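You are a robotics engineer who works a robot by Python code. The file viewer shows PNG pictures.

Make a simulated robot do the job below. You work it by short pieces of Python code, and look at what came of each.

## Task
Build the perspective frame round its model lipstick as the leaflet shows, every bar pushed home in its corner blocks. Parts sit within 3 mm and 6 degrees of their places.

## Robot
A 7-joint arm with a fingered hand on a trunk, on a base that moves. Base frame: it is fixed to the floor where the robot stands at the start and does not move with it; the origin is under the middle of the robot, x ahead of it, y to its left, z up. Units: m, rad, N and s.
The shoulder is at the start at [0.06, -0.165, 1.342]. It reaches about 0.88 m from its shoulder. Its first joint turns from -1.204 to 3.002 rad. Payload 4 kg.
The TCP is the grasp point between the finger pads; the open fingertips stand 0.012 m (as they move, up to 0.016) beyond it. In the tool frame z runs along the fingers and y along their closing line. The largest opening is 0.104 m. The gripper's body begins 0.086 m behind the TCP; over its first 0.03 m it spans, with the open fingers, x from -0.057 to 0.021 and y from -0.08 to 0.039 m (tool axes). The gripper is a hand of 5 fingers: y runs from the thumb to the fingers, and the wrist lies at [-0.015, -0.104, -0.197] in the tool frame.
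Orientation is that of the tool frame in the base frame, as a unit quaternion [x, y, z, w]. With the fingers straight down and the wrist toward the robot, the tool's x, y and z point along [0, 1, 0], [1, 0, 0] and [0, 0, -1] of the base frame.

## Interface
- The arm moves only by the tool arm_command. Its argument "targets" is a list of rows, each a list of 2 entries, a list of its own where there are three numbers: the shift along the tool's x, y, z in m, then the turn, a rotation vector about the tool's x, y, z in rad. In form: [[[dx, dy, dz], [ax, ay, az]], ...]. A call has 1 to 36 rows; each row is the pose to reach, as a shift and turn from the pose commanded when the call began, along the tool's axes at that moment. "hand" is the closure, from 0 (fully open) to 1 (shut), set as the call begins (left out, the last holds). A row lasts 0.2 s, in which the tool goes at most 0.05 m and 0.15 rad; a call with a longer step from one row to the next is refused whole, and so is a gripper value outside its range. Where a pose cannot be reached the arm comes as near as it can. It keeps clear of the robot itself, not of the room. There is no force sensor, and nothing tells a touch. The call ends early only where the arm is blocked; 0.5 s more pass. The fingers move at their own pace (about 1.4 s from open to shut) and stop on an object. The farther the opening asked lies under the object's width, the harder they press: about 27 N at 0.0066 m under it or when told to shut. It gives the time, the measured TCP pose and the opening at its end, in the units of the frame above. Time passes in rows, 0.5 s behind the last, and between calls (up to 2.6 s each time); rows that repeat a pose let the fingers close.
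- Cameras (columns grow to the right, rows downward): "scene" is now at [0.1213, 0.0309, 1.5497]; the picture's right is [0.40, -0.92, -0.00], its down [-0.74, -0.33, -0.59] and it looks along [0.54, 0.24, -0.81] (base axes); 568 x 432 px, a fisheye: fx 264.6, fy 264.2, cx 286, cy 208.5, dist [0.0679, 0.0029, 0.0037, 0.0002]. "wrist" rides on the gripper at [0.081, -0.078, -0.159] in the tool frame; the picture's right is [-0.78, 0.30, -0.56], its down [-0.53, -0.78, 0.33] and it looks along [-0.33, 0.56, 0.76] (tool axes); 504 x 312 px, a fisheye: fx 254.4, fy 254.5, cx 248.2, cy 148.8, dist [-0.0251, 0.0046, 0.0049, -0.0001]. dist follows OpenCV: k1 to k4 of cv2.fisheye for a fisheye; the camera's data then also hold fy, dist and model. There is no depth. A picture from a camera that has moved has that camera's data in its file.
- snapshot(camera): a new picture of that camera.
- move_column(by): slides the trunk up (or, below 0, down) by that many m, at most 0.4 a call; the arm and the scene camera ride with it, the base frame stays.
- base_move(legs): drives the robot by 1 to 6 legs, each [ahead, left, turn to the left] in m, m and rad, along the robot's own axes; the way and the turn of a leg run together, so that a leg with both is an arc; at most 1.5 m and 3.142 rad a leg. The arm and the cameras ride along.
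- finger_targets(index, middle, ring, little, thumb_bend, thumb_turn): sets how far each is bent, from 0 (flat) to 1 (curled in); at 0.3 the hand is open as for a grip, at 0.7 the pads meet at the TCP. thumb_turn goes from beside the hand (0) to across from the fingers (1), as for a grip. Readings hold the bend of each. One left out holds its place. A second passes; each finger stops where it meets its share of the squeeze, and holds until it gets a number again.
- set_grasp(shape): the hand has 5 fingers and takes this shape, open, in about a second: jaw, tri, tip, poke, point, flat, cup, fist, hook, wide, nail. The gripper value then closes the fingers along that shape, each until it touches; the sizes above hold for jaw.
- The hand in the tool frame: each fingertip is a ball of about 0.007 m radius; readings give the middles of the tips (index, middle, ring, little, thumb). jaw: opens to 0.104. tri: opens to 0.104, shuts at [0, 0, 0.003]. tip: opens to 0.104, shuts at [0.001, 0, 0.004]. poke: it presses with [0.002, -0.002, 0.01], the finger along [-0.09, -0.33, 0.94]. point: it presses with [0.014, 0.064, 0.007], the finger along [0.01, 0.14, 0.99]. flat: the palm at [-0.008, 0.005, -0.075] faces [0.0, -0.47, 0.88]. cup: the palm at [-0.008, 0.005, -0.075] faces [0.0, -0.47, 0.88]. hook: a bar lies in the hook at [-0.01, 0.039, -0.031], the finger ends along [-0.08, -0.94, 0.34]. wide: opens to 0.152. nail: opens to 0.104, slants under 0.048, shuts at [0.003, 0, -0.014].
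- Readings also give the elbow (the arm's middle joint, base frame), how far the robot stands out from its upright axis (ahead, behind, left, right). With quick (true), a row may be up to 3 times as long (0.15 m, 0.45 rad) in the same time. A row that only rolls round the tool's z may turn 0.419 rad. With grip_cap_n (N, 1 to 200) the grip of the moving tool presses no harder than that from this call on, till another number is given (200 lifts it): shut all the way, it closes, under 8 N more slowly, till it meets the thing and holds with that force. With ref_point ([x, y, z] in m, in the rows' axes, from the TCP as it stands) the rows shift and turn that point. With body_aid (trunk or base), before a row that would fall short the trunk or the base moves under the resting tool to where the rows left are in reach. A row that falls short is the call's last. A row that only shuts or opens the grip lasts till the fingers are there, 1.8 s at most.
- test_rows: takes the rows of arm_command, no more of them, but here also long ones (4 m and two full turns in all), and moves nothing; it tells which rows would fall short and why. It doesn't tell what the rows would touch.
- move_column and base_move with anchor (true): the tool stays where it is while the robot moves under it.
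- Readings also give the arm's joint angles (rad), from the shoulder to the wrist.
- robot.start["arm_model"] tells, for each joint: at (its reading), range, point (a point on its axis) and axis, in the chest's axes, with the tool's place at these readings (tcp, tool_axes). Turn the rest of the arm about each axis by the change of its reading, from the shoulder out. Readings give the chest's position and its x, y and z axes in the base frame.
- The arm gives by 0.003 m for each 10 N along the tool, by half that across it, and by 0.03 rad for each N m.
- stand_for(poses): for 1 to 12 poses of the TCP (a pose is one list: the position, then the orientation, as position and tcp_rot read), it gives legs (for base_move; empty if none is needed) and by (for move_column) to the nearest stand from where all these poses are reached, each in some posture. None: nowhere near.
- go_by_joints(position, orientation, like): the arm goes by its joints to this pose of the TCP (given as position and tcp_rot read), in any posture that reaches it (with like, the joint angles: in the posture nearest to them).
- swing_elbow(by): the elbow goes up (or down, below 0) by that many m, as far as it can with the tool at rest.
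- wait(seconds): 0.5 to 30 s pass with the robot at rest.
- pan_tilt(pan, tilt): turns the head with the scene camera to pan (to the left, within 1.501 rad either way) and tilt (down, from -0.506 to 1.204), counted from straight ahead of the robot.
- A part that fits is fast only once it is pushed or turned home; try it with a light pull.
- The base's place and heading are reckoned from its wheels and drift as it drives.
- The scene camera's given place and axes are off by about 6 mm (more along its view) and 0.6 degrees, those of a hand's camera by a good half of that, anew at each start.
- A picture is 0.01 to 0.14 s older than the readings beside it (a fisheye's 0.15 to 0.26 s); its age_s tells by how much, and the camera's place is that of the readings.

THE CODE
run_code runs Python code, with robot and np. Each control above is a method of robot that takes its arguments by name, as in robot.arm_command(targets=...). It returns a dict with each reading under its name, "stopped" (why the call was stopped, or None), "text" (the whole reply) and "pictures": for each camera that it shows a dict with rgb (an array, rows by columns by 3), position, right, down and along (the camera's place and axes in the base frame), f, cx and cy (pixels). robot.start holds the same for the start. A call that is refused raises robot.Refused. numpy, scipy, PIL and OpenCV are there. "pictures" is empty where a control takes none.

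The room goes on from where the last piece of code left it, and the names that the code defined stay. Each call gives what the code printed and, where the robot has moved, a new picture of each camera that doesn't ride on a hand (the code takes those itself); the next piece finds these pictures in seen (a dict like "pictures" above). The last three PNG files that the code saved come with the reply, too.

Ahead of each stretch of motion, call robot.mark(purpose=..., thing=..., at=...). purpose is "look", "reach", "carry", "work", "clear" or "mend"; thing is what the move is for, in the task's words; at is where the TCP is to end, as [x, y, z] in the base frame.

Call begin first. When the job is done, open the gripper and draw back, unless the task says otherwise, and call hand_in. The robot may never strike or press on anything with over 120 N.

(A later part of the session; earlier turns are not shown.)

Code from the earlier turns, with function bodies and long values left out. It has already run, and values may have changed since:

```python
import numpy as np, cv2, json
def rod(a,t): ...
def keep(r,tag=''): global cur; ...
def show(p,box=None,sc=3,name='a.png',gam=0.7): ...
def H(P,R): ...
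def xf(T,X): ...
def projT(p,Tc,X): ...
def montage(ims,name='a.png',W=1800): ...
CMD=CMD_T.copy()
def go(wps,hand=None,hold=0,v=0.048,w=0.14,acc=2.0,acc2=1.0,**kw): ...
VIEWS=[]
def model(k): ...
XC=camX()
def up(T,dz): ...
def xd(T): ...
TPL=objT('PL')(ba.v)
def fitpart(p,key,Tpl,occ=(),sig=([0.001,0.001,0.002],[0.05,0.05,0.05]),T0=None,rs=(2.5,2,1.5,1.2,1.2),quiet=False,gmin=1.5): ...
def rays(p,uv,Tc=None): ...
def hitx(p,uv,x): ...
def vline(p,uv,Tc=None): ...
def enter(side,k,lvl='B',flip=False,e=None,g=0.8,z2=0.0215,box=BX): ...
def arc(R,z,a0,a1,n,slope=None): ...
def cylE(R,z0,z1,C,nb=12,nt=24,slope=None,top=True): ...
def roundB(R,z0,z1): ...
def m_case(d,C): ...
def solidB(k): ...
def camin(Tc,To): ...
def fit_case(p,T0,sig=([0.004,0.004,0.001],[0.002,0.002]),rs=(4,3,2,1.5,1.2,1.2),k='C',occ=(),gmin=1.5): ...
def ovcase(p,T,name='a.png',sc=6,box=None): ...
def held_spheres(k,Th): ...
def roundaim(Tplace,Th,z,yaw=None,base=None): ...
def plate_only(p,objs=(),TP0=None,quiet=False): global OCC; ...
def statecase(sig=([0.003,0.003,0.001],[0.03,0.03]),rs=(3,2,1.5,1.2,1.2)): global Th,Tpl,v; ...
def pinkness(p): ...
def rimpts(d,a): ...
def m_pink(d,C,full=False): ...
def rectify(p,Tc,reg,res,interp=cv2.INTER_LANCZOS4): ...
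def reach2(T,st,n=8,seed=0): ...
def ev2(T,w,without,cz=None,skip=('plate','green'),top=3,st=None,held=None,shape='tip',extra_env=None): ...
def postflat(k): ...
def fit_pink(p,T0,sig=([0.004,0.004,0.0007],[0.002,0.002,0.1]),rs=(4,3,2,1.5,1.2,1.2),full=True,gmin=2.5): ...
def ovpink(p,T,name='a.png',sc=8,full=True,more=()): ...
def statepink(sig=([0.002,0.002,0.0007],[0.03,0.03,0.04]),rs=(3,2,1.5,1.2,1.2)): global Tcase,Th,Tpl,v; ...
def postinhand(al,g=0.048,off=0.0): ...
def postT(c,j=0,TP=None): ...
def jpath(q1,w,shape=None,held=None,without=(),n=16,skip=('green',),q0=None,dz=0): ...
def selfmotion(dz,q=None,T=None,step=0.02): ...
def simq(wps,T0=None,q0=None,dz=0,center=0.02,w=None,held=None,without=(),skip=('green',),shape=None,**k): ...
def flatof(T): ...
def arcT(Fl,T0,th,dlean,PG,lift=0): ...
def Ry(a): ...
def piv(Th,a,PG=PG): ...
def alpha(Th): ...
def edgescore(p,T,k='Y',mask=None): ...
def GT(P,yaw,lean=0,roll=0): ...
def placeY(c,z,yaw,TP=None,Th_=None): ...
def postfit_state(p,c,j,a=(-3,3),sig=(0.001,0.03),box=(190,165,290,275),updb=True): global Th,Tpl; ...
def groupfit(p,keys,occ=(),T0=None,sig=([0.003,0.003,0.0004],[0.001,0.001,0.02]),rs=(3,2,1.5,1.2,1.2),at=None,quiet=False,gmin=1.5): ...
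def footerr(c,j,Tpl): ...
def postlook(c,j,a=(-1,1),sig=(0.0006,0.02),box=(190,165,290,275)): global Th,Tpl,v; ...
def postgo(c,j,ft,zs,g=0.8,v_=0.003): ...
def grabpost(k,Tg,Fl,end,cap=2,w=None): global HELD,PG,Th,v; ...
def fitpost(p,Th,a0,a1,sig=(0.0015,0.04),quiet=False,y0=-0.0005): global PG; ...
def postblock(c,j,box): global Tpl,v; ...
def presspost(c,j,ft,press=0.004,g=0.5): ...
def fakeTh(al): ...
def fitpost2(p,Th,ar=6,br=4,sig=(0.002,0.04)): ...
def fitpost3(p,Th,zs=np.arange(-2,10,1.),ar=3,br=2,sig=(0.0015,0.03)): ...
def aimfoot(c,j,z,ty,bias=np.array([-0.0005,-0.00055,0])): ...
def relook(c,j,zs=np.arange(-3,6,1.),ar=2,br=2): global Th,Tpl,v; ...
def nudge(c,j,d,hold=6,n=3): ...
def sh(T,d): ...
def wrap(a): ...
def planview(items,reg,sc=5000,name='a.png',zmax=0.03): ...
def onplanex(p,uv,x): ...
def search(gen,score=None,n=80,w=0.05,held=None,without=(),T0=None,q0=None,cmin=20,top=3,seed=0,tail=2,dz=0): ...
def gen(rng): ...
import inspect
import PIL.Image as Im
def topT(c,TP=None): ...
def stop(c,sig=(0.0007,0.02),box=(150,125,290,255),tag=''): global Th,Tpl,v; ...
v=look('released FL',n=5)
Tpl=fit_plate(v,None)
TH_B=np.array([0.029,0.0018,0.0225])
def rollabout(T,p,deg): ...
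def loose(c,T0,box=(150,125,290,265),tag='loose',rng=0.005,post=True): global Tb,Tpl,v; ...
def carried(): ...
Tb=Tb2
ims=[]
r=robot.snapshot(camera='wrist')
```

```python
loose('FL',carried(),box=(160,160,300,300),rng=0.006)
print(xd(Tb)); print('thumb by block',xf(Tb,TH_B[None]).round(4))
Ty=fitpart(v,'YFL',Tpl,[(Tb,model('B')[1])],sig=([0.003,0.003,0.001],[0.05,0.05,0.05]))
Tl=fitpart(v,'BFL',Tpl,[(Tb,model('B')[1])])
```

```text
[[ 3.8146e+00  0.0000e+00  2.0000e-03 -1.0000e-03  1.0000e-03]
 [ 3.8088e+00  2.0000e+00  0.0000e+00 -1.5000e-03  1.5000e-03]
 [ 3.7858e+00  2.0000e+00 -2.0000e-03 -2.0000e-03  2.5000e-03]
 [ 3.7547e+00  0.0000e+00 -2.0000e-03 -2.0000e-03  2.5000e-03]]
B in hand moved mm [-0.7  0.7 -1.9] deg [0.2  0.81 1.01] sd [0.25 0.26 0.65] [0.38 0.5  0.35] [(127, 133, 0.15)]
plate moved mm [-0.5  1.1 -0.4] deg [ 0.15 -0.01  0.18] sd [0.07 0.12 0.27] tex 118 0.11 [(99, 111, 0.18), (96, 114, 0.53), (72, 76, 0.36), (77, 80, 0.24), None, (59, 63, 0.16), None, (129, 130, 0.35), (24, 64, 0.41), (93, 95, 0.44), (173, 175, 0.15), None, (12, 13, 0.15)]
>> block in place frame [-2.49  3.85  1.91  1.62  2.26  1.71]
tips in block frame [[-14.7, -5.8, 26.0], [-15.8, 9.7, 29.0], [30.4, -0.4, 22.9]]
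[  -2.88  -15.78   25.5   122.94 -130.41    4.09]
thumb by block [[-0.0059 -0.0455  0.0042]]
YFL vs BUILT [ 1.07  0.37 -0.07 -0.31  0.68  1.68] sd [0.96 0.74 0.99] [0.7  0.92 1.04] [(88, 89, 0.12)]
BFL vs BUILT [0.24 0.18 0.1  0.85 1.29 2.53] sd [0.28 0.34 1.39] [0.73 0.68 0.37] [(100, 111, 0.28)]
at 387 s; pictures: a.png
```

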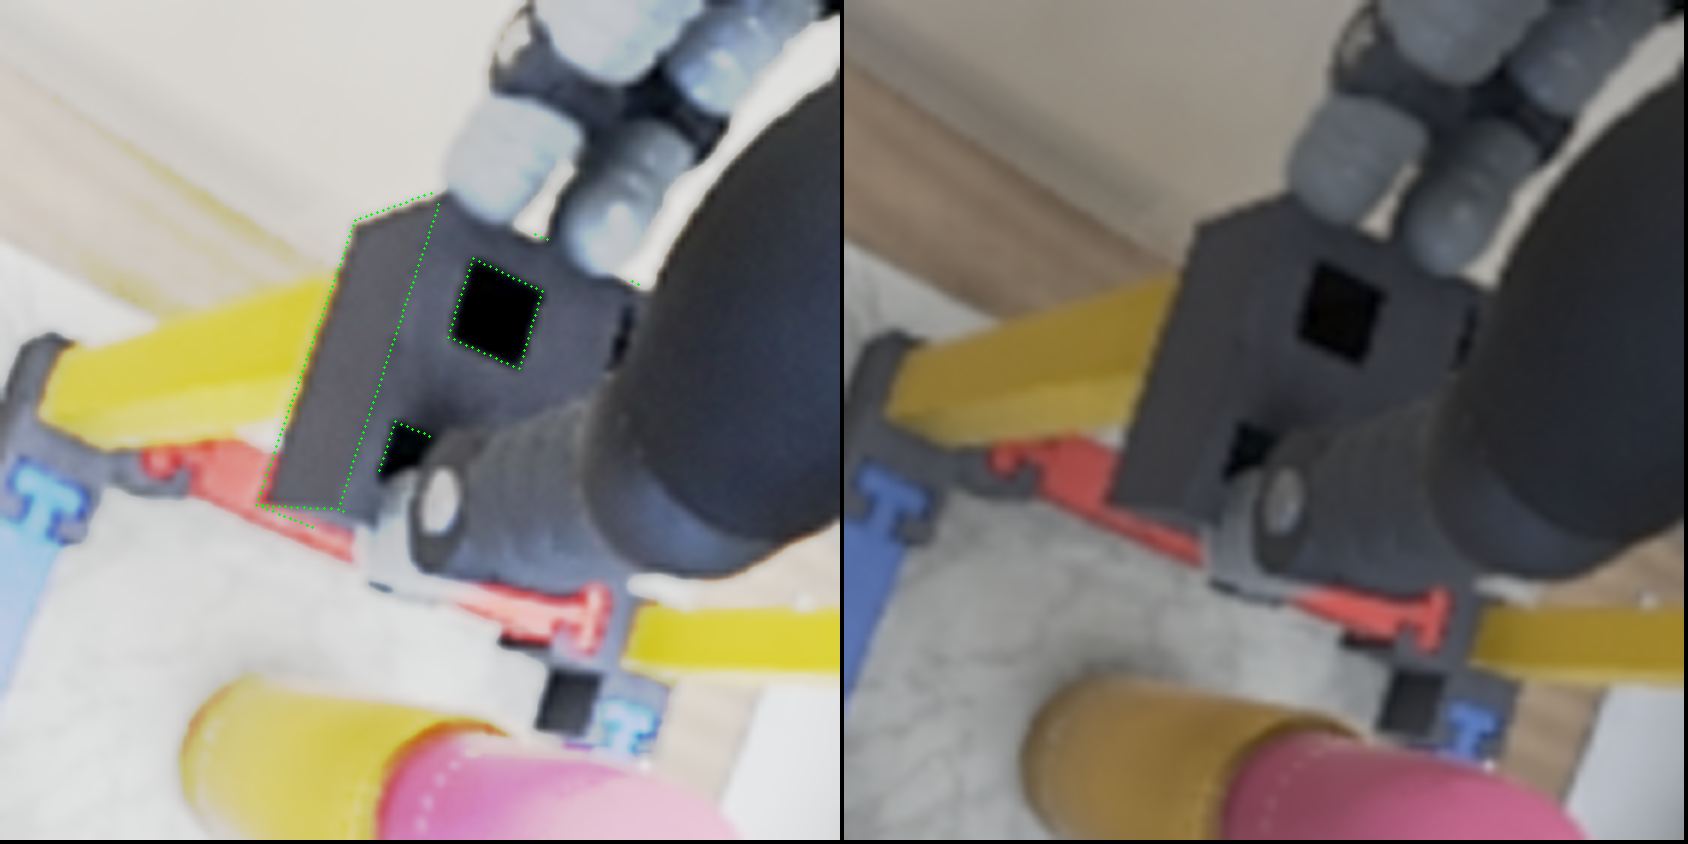

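```python
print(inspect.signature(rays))
print([(i,p['tag']) for i,p in enumerate(VIEWS)][-12:])
def capyz(p,uv,x):
    from scipy.optimize import least_squares
    r=least_squares(lambda a:projT(p,XC,np.array([[x,a[0],a[1]]]))[0]-uv,[-0.03,-0.01]); return r.x
for uv,tip in (((235,220),(0.0009,-0.0218,0.0024)),((230,240),(-0.0011,-0.0374,0.0037)),((232.8,222.5),(0.0021,-0.0226,0.0019)),((230,253.7),(-0.0025,-0.049,0.0019)),((233,243.3),(-0.0055,-0.046,0.004))):
    a=capyz(v,np.array(uv),tip[0]+0.009); d=np.array(tip[1:])-a; print((a*1e3).round(1),(d*1e3).round(1),np.degrees(np.arctan2(d[0],d[1])).round(0))
bx=(195,190,285,280)
ps=[p for p in VIEWS[-12:] if p['tag'] in('released FL','loose')]
montage([show(p,bx,6,None,0.55) for p in [VIEWS[-7]]+ps[:3]+ps[-1:]],'a.png')
```

```text
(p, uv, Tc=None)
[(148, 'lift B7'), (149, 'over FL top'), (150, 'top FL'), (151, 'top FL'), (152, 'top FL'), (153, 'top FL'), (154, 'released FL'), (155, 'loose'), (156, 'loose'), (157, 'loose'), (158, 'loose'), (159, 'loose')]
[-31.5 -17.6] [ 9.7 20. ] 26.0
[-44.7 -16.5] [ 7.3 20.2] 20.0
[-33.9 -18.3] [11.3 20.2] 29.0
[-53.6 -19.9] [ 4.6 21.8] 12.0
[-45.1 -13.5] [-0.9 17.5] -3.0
at 387 s; pictures: a.png
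```

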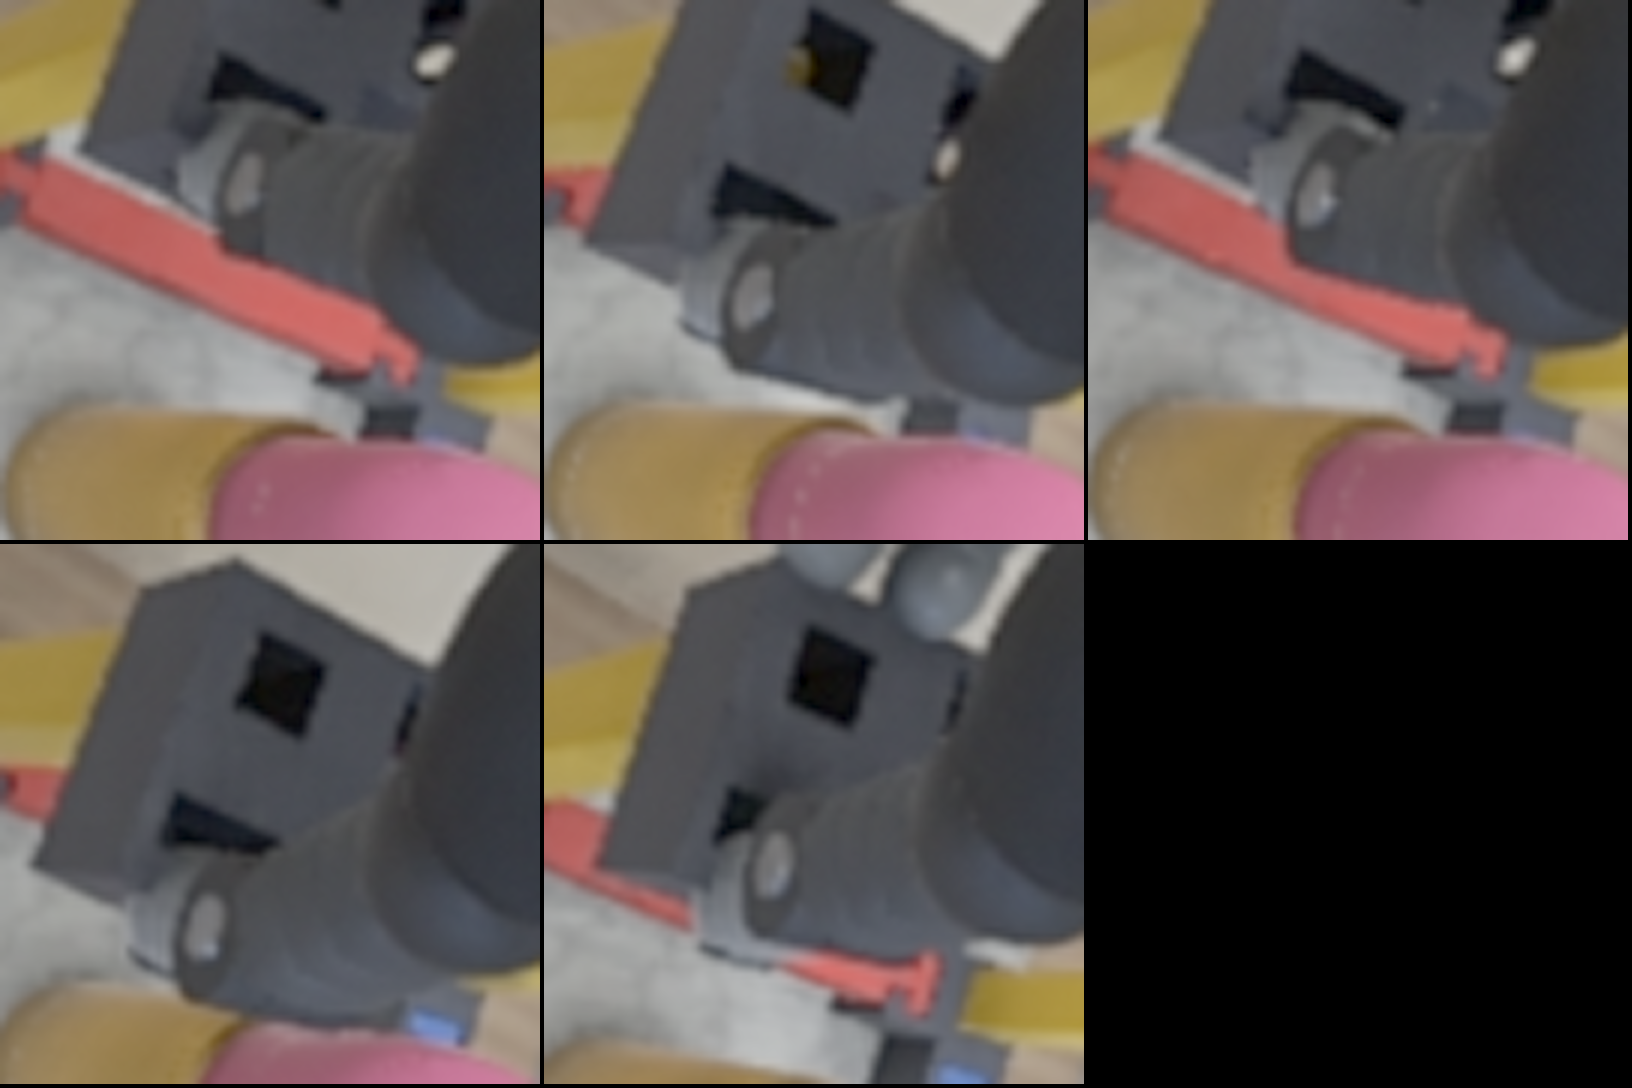

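```python
r=keep(robot.finger_targets(thumb_bend=0.31,index=0.84,middle=0.84)); print(r['bend'],r['fingertips'])
def snapz(box=(160,160,300,300),sc=6):
    r=robot.snapshot(camera='wrist')
    return cv2.resize((255*(r['pictures']['wrist']['rgb'][box[1]:box[3],box[0]:box[2]]/255.)**0.6).astype(np.uint8),None,fx=sc,fy=sc,interpolation=cv2.INTER_CUBIC)
Im.fromarray(snapz()).save('a.png')
```

```text
[0.76, 0.81, 0.95, 0.96, 0.34, 1.0] [[0.0063, -0.0055, -0.0052], [-0.0098, -0.0141, -0.0152], [-0.0239, -0.0148, -0.0542], [-0.0355, -0.0082, -0.0626], [-0.0012, -0.0488, 0.0046]]
at 389 s; pictures: scene, a.png
```

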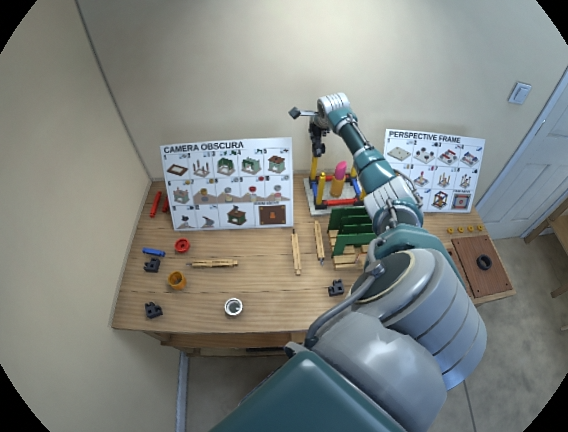

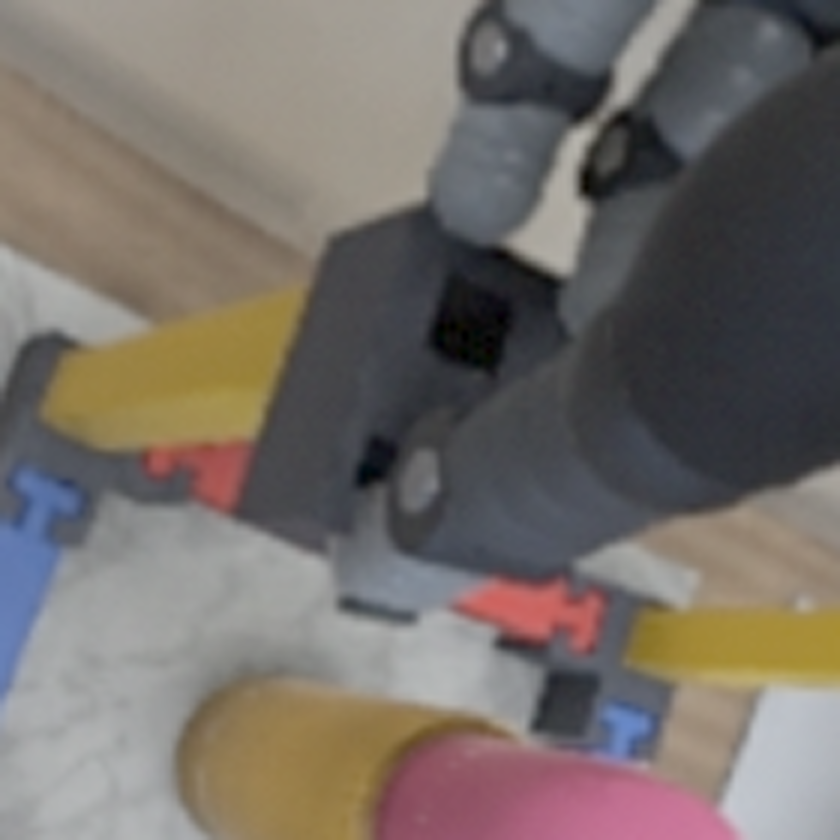

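```python
loose('FL',carried(),box=(160,160,300,300),rng=0.006)
print(xd(Tb)); print('thumb by block',xf(Tb,TH_B[None]).round(4))
Im.fromarray(snapz((140,90,380,300),4)).save('b.png')
```

```text
[[3.7723e+00 2.0000e+00 0.0000e+00 0.0000e+00 2.0000e-03]
 [3.7704e+00 2.0000e+00 2.0000e-03 1.0000e-03 1.0000e-03]
 [3.7307e+00 4.0000e+00 2.0000e-03 5.0000e-04 1.0000e-03]
 [3.6949e+00 0.0000e+00 2.0000e-03 5.0000e-04 1.5000e-03]]
B in hand moved mm [ 0.5 -0.  -0.9] deg [-1.73 -1.99 -0.83] sd [0.19 0.22 0.58] [0.38 0.42 0.34] [(135, 144, 0.15)]
plate moved mm [0.1 0.6 0.7] deg [0.12 0.03 0.16] sd [0.07 0.13 0.31] tex 121 0.09 [(99, 111, 0.26), (93, 114, 0.34), (70, 76, 0.25), (79, 80, 0.21), None, (35, 37, 0.13), None, (130, 130, 0.28), (27, 63, 0.42), (74, 89, 0.61), (159, 169, 0.24), None, (12, 12, 0.17)]
>> block in place frame [ 0.97  0.89  1.33 -0.04  0.35  2.91]
tips in block frame [[-14.6, -5.5, 31.9], [-4.8, 9.8, 42.1], [29.2, -1.4, 22.4]]
[-2.1000e-01 -1.9420e+01  2.6830e+01  1.2185e+02 -1.3195e+02  1.0000e-02]
thumb by block [[-0.0044 -0.0483  0.0045]]
at 389 s; pictures: a.png, b.png
```

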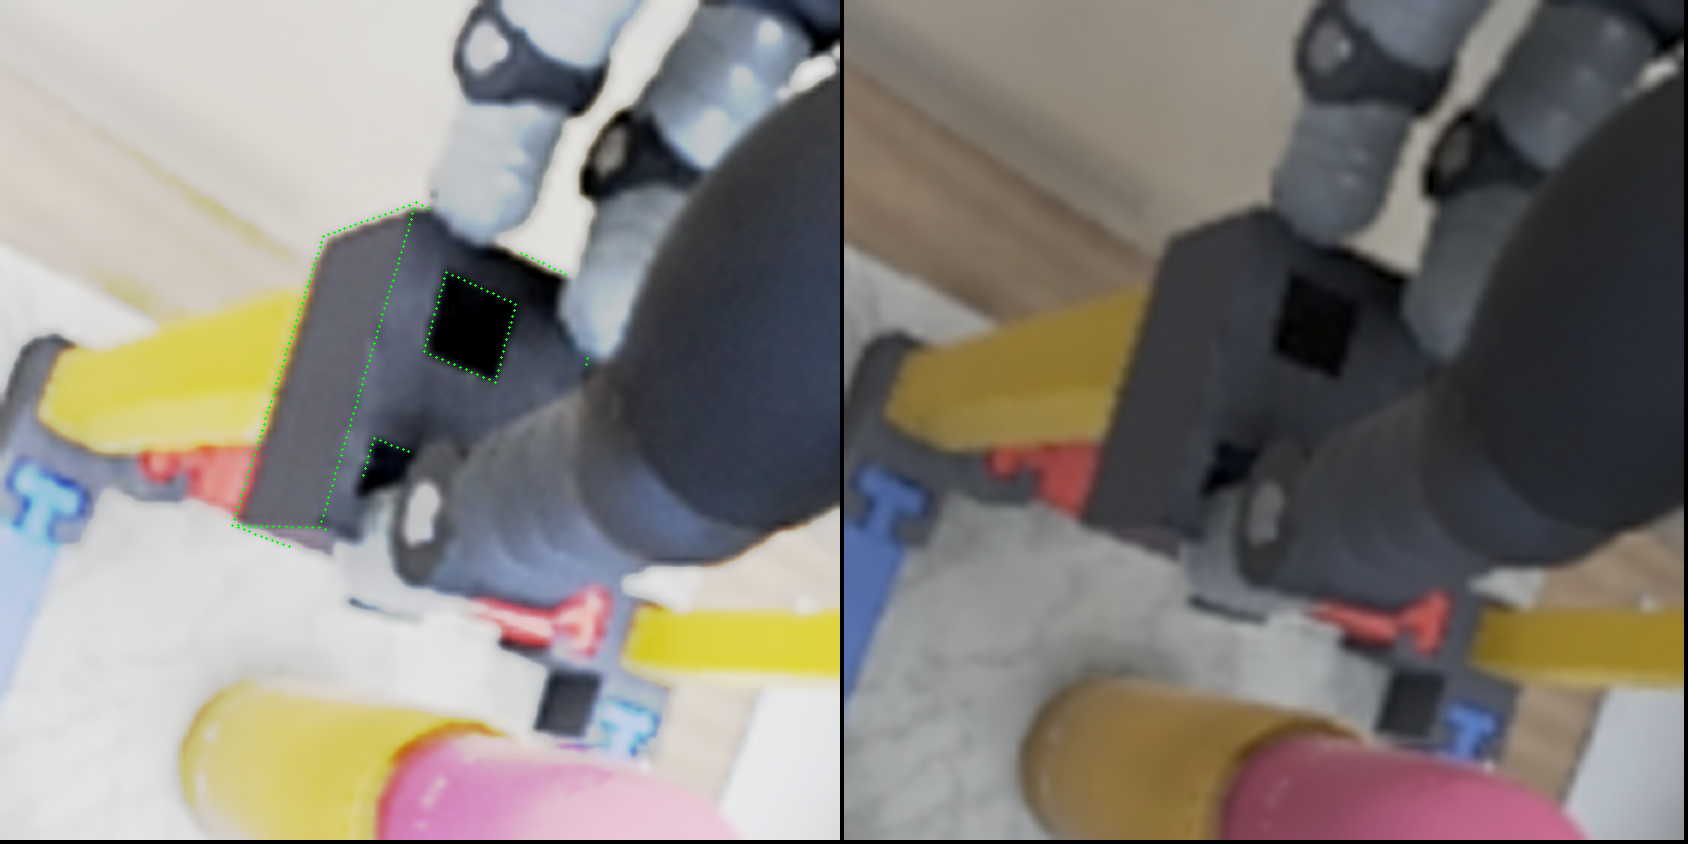

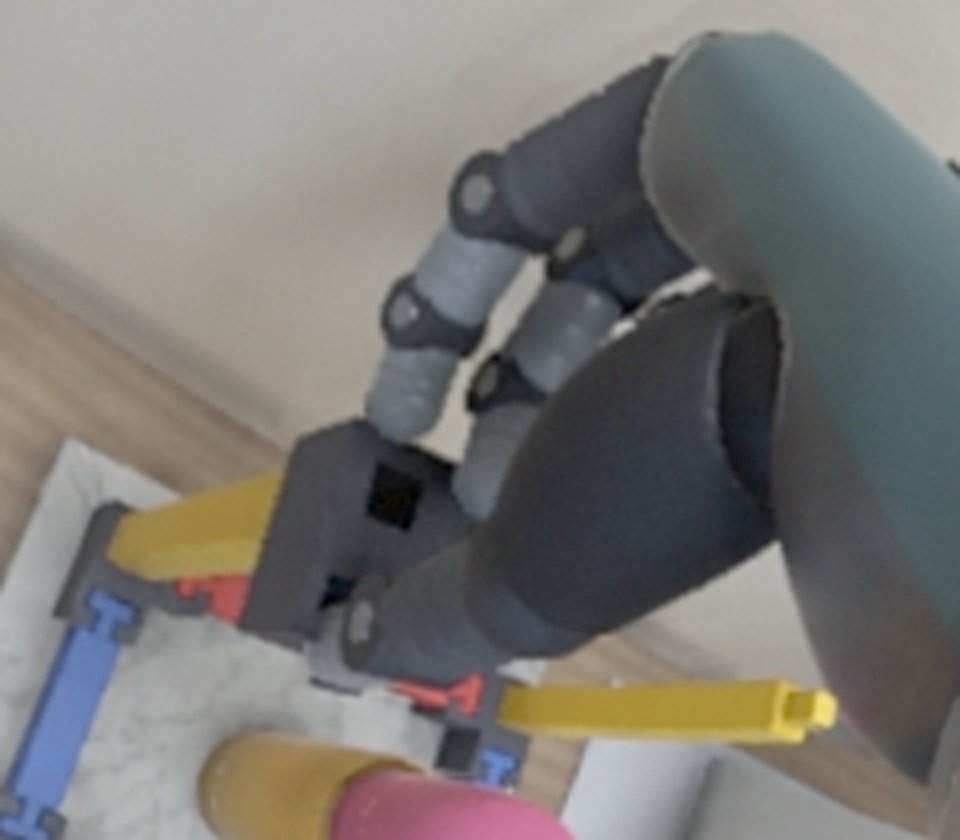

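```python
go([CMD@H([0,-0.009,0],np.eye(3))],v=0.005,acc=0.5,acc2=0.5)
print(cur['bend'],cur['fingertips'])
r=keep(robot.finger_targets(thumb_bend=0.52,index=0.85,middle=0.85)); print(r['bend'],r['fingertips'])
b=snapz((150,130,300,290),5)
loose('FL',carried(),box=(160,150,300,290),rng=0.006)
print('thumb by block',xf(Tb,TH_B[None]).round(4)); Im.fromarray(b).save('b.png')
```

```text
t 390.3 P [1.0182, 0.1053, 0.9595] yaw 6.0 z [ 0.006  0.    -1.   ] w 0.0306 q [0.436, 0.895, 0.082, 1.11, 0.567, -1.119, 0.291] elb [0.6093, -0.022, 1.1167] chest z 1.3019  
   meas-cmd mm [-1.8  0.8  0.8] deg [-0.09 -0.11 -0.22]
[0.76, 0.81, 0.95, 0.96, 0.34, 1.0] [[0.0057, -0.0042, -0.0062], [-0.0098, -0.0141, -0.0152], [-0.0239, -0.0148, -0.0542], [-0.0355, -0.0082, -0.0626], [-0.0034, -0.0471, 0.0043]]
[0.76, 0.84, 0.95, 0.96, 0.44, 1.0] [[0.0045, -0.0048, -0.0073], [-0.0095, -0.0141, -0.025], [-0.0239, -0.0148, -0.0542], [-0.0355, -0.0082, -0.0626], [-0.003, -0.047, 0.0034]]
[[ 3.8270e+00  0.0000e+00  2.0000e-03  2.0000e-03  1.0000e-03]
 [ 3.8216e+00 -2.0000e+00  0.0000e+00  1.5000e-03  2.0000e-03]
 [ 3.8077e+00  0.0000e+00  0.0000e+00  1.5000e-03  2.0000e-03]
 [ 3.7624e+00 -2.0000e+00  2.0000e-03  2.0000e-03  1.0000e-03]]
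B in hand moved mm [-0.7  0.9 -1.6] deg [ 0.27  0.49 -0.7 ] sd [0.21 0.23 0.49] [0.39 0.4  0.33] [(140, 152, 0.14)]
plate moved mm [-0.6  0.7 -0.7] deg [0.09 0.03 0.11] sd [0.08 0.13 0.33] tex 113 0.1 [(99, 117, 0.31), (79, 113, 0.35), (64, 67, 0.33), (99, 102, 0.22), None, (15, 25, 0.28), (3, 3, 0.68), (129, 130, 0.33), (21, 73, 0.28), (24, 92, 0.51), (145, 155, 0.22), None, (31, 31, 0.08)]
>> block in place frame [9.56 1.01 2.5  0.15 0.93 2.23]
tips in block frame [[-15.3, -4.3, 32.4], [-5.3, 9.0, 50.3], [27.5, 0.3, 22.3]]
thumb by block [[-0.0046 -0.0484  0.0033]]
at 391 s; pictures: scene, a.png, b.png
```

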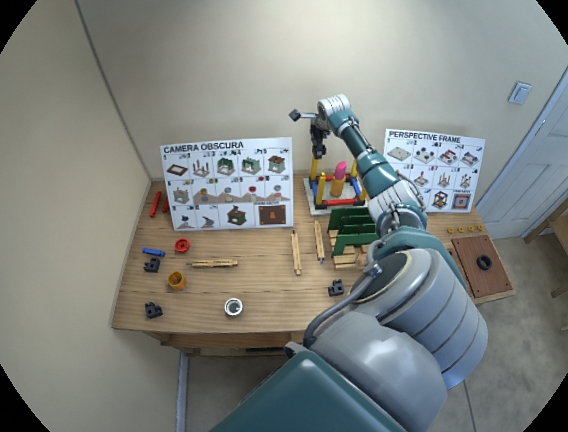

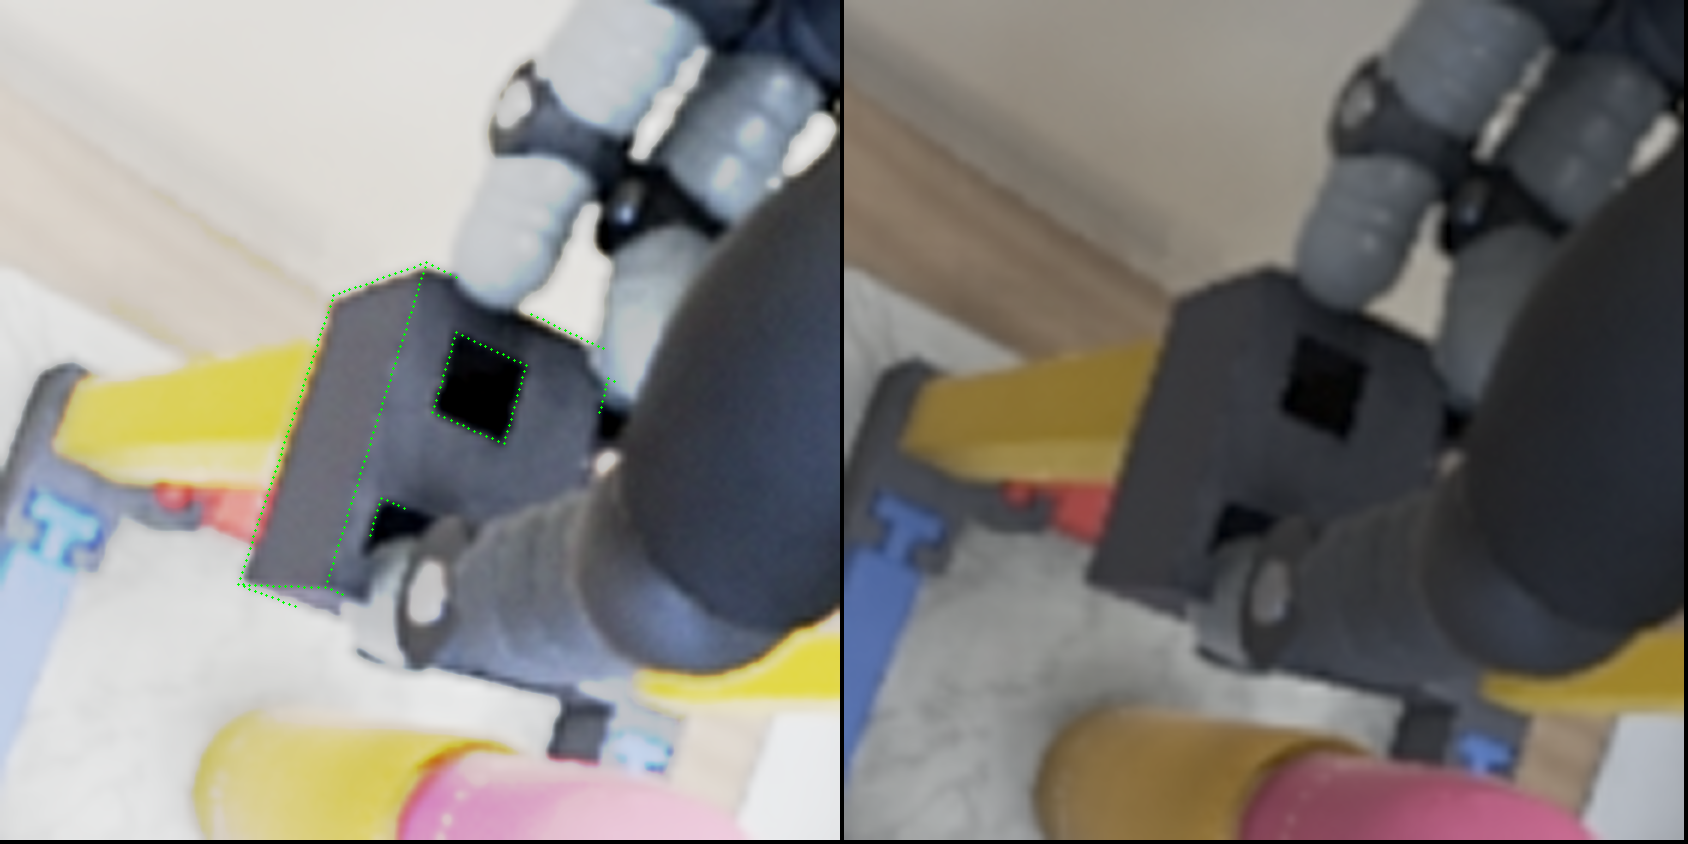

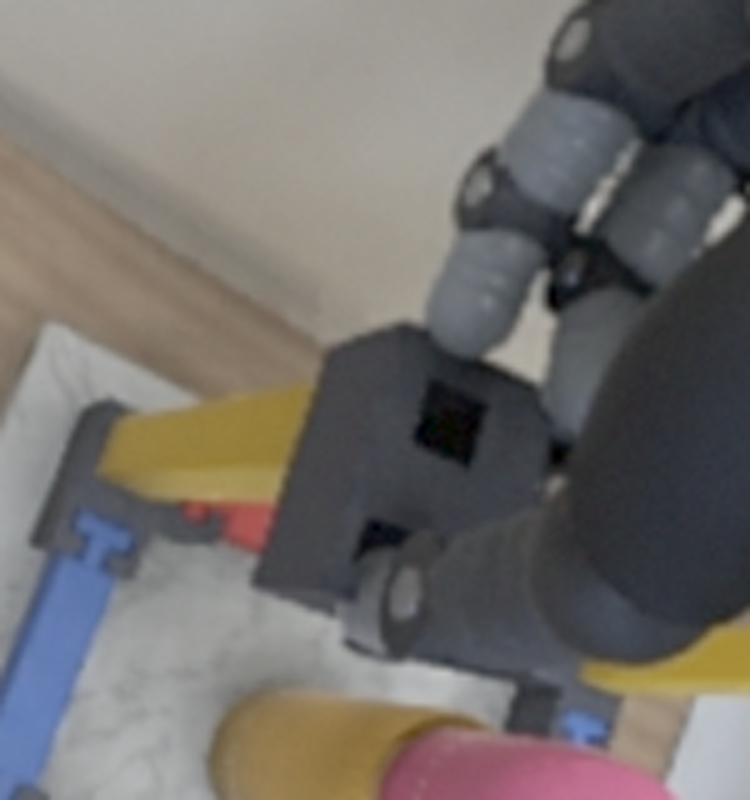

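```python
T=rollabout(CMD,np.array([0,-0.047,0.0035]),-8)
go([T],w=0.05,acc=0.5,acc2=0.5,hold=2)
print(cur['bend'],cur['fingertips'])
b=snapz((150,130,300,290),5)
Tb=H(np.array([0,-0.047,0.0035]),rod([1,0,0],np.radians(6)))@H(-np.array([0,-0.047,0.0035]),np.eye(3))@Tb
loose('FL',carried(),box=(160,150,300,290),rng=0.006)
print('thumb by block',xf(Tb,TH_B[None]).round(4)); Im.fromarray(b).save('b.png')
```

```text
t 392.5 P [1.017, 0.1036, 0.9652] yaw 6.0 z [ 0.141  0.01  -0.99 ] w 0.029 q [0.283, 0.888, 0.159, 1.255, 0.501, -1.012, 0.382] elb [0.5875, -0.0382, 1.1029] chest z 1.3009  
   meas-cmd mm [-2.1 -0.8  0. ] deg [-0.35  0.08 -0.31]
[0.76, 0.85, 0.95, 0.96, 0.45, 1.0] [[0.0051, -0.0039, -0.0058], [-0.0094, -0.0128, -0.0266], [-0.0239, -0.0148, -0.0542], [-0.0355, -0.0082, -0.0626], [-0.0029, -0.0461, 0.0034]]
[[ 3.9787e+00  0.0000e+00  2.0000e-03  1.0000e-03  1.0000e-03]
 [ 3.9512e+00  0.0000e+00  0.0000e+00  0.0000e+00  2.0000e-03]
 [ 3.8802e+00 -2.0000e+00  2.0000e-03  1.0000e-03  1.5000e-03]
 [ 3.8408e+00 -2.0000e+00  0.0000e+00  0.0000e+00  2.5000e-03]]
B in hand moved mm [-1.4  0.5  0.1] deg [0.39 3.59 0.02] sd [0.25 0.22 0.45] [0.36 0.4  0.31] [(144, 154, 0.13)]
plate moved mm [ 0.5 -0.7  0.7] deg [0.09 0.07 0.26] sd [0.09 0.13 0.31] tex 102 0.1 [(90, 103, 0.26), (92, 119, 0.48), (61, 92, 0.37), (45, 46, 0.19), None, (120, 124, 0.12), None, (127, 128, 0.38), (17, 48, 0.62), (40, 107, 0.56), (186, 188, 0.25), None, None]
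>> block in place frame [6.91 1.48 4.26 0.75 6.47 2.02]
tips in block frame [[-14.3, -4.7, 32.6], [-3.9, 9.2, 53.1], [28.1, 0.5, 22.2]]
thumb by block [[-0.0043 -0.0469  0.003 ]]
at 393 s; pictures: scene, a.png, b.png
```

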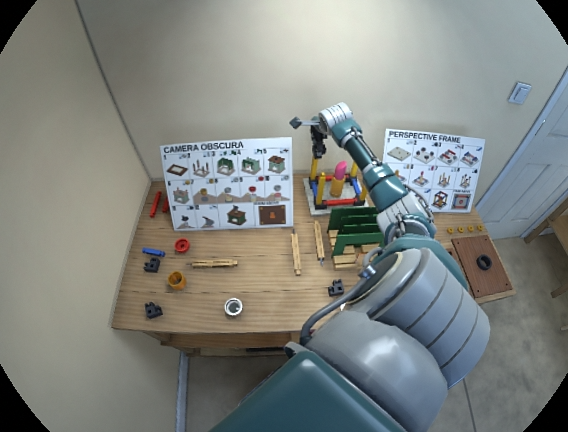

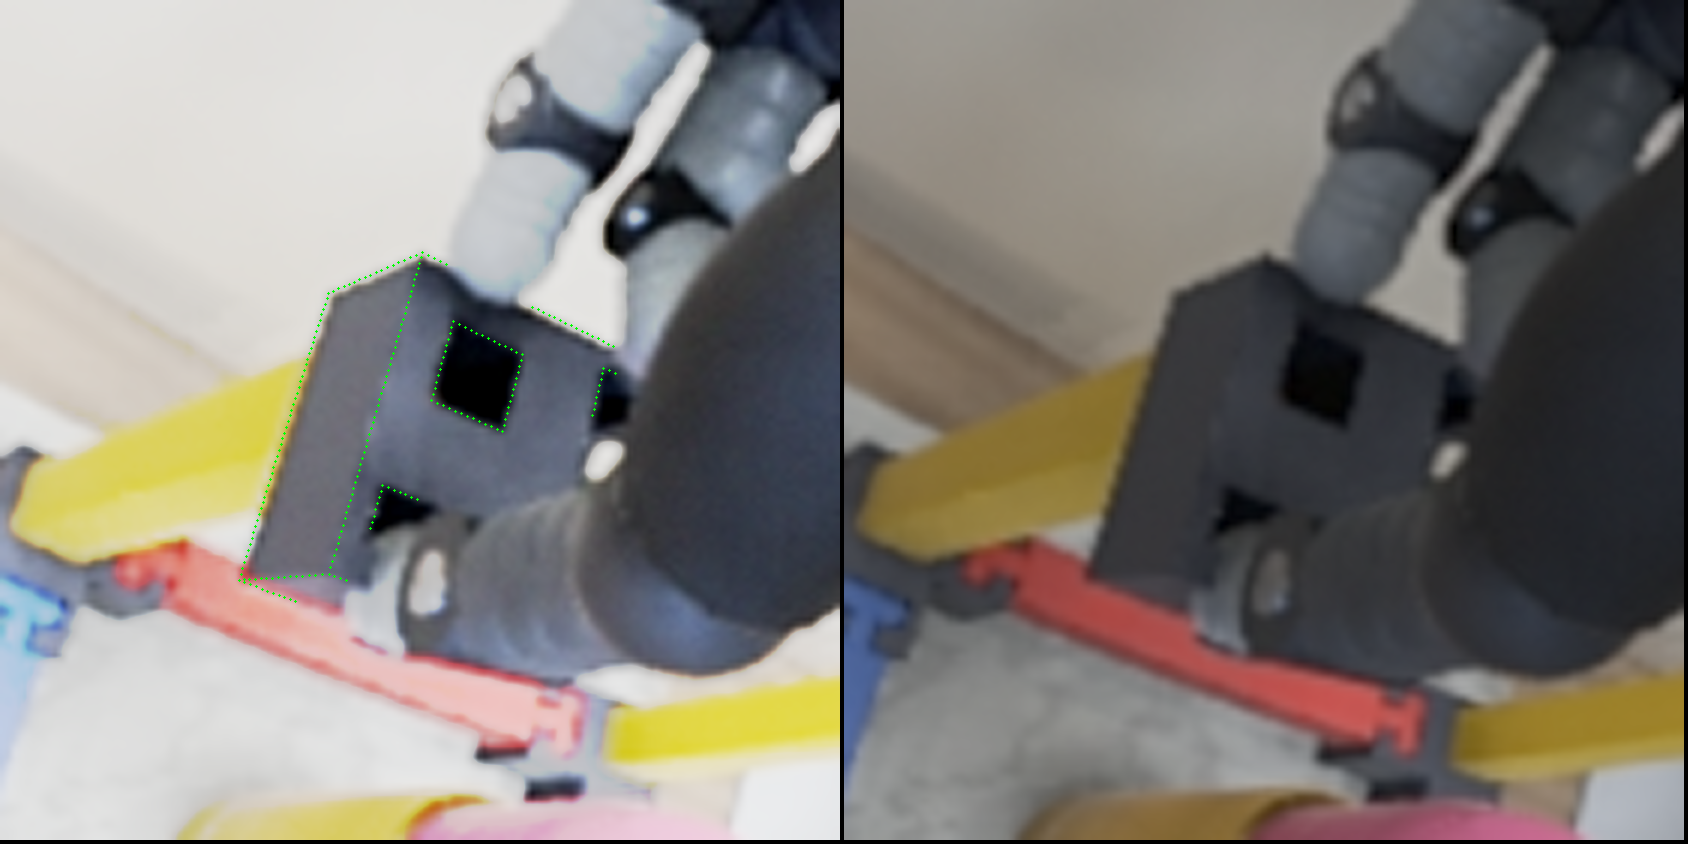

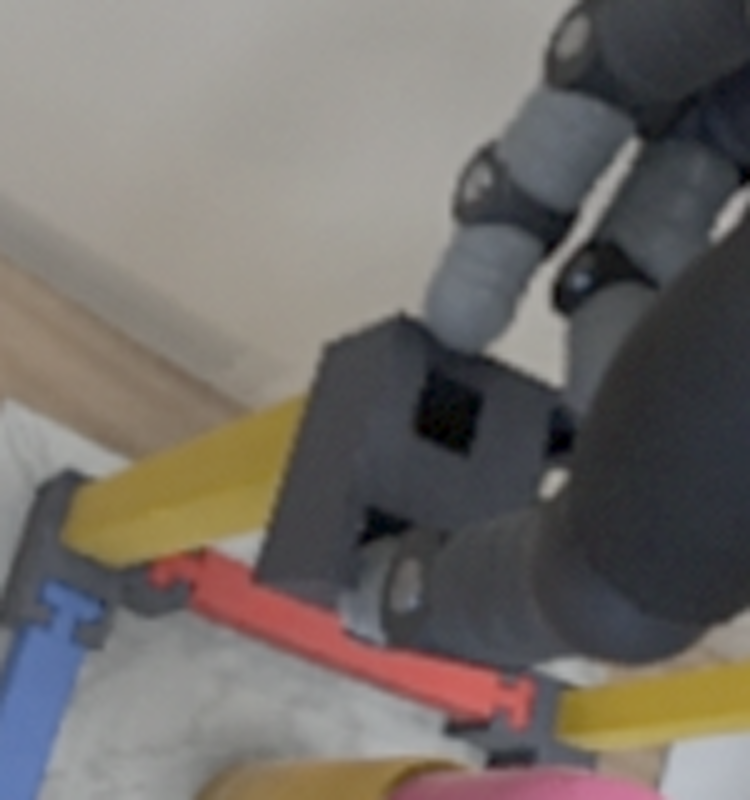

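```python
r=keep(robot.finger_targets(middle=0.765)); print(r['bend'],r['fingertips'])
T=rollabout(CMD,np.array([0,-0.047,0.0035]),10); d=(TPL[:3,:3]@np.array([1,0,0]))
T1=T.copy(); T1[:3,3]+=d*0.009
T2=up(T1,-0.006)
go([(T1,0.004),(T2,0.003)],w=0.05,acc=0.5,acc2=0.5,hold=1)
print(cur['bend'],cur['fingertips'])
loose('FL',carried(),box=(160,150,300,290),rng=0.005)
print('thumb by block',xf(Tb,TH_B[None]).round(4))
```

```text
[0.76, 0.78, 0.95, 0.96, 0.48, 1.0] [[0.0059, -0.0037, -0.0059], [-0.0098, -0.0062, -0.0119], [-0.0239, -0.0148, -0.0542], [-0.0355, -0.0082, -0.0626], [-0.0029, -0.0461, 0.0034]]
t 395.6 P [1.0268, 0.1062, 0.9581] yaw 6.0 z [-0.027 -0.003 -1.   ] w 0.0289 q [0.534, 0.885, 0.037, 0.998, 0.571, -1.119, 0.237] elb [0.622, -0.0052, 1.1278] chest z 1.2999  
   meas-cmd mm [-2.2  0.5  7.1] deg [-0.06 -0.24 -0.22]
[0.76, 0.76, 0.95, 0.96, 0.48, 1.0] [[0.0061, -0.0033, -0.0073], [-0.01, -0.0047, -0.0076], [-0.0239, -0.0148, -0.0542], [-0.0355, -0.0082, -0.0626], [-0.0029, -0.0461, 0.0034]]
[[ 3.7531e+00  0.0000e+00  2.0000e-03  2.0000e-03  5.0000e-04]
 [ 3.7008e+00  0.0000e+00  0.0000e+00  1.0000e-03  1.5000e-03]
 [ 3.6451e+00  2.0000e+00  0.0000e+00  1.0000e-03  1.5000e-03]
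 [ 3.6300e+00  0.0000e+00 -2.0000e-03  5.0000e-04  2.5000e-03]]
B in hand moved mm [-0.9  0.5 -0.7] deg [-0.11  1.49  0.29] sd [0.22 0.22 0.48] [0.37 0.41 0.32] [(136, 149, 0.13)]
plate moved mm [-1.1 -0.1  0.8] deg [ 0.12 -0.06  0.13] sd [0.07 0.12 0.28] tex 136 0.1 [(104, 115, 0.18), (86, 111, 0.43), (70, 75, 0.29), (88, 89, 0.22), None, (30, 32, 0.33), None, (128, 129, 0.3), (28, 67, 0.44), (81, 86, 0.24), (156, 168, 0.23), None, (20, 20, 0.2)]
>> block in place frame [-0.24  0.68  1.31  0.01 -1.73  2.47]
tips in block frame [[-16.0, -5.3, 32.7], [-13.4, 10.7, 33.0], [27.4, 0.6, 21.9]]
thumb by block [[-0.0042 -0.0477  0.0028]]
at 396 s; pictures: scene, a.png
```

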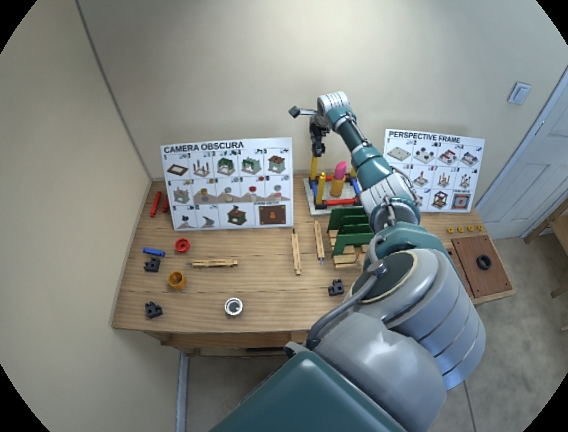

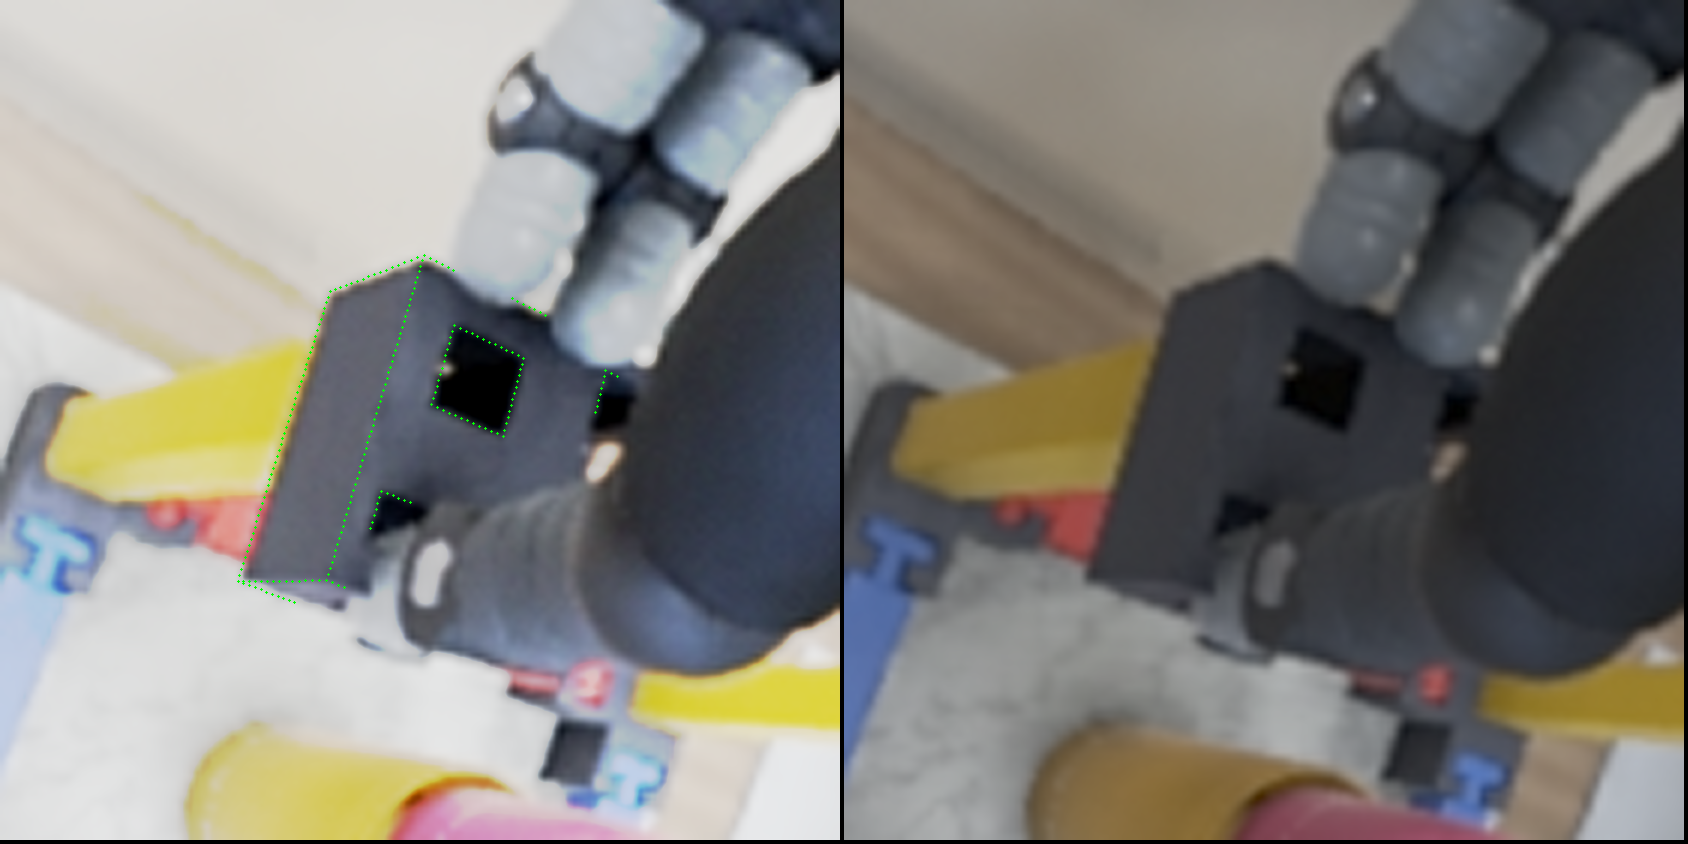

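```python
r=keep(robot.finger_targets(thumb_bend=0.30)); print(r['bend'],r['fingertips'],r['position'])
b=snapz((150,150,300,310),5)
loose('FL',Tb@H([0.003,0,0],np.eye(3)),box=(160,160,300,300),rng=0.009)
print('thumb by block',xf(Tb,TH_B[None]).round(4)); Im.fromarray(b).save('b.png')
```

```text
[0.76, 0.76, 0.95, 0.96, 0.06, 1.0] [[0.0053, -0.0038, -0.0061], [-0.01, -0.0043, -0.0076], [-0.0239, -0.0148, -0.0542], [-0.0355, -0.0082, -0.0626], [-0.0085, -0.0679, -0.003]] [1.0283, 0.1072, 0.9497]
[[ 2.5067e+00 -4.0000e+00  2.0000e-03  8.5000e-03  9.0000e-03]
 [ 2.4531e+00 -2.0000e+00  2.0000e-03  8.5000e-03  8.5000e-03]
 [ 2.4320e+00 -6.0000e+00  2.0000e-03  8.5000e-03  9.0000e-03]
 [ 2.3540e+00 -2.0000e+00  0.0000e+00 -2.5000e-03 -1.5000e-03]]
B in hand moved mm [-1.  -0.2 -0. ] deg [-1.54  2.05  0.47] sd [0.7  0.64 1.53] [0.96 1.85 1.03] [(79, 114, 0.17)]
plate moved mm [0.2 0.4 0. ] deg [ 0.09 -0.01  0.07] sd [0.08 0.13 0.33] tex 112 0.09 [(103, 115, 0.32), (83, 114, 0.52), (38, 58, 0.6), (82, 86, 0.24), None, (20, 32, 0.37), None, (132, 132, 0.63), (35, 67, 0.32), (41, 128, 0.54), (142, 168, 0.21), None, (15, 16, 0.34)]
>> block in place frame [10.02  9.73 -3.14 -1.45  0.22 -1.08]
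tips in block frame [[-26.0, -15.7, 28.2], [-25.4, -0.4, 30.2], [38.3, -2.5, 27.6]]
thumb by block [[-0.0126 -0.0584  0.002 ]]
at 397 s; pictures: scene, a.png, b.png
```

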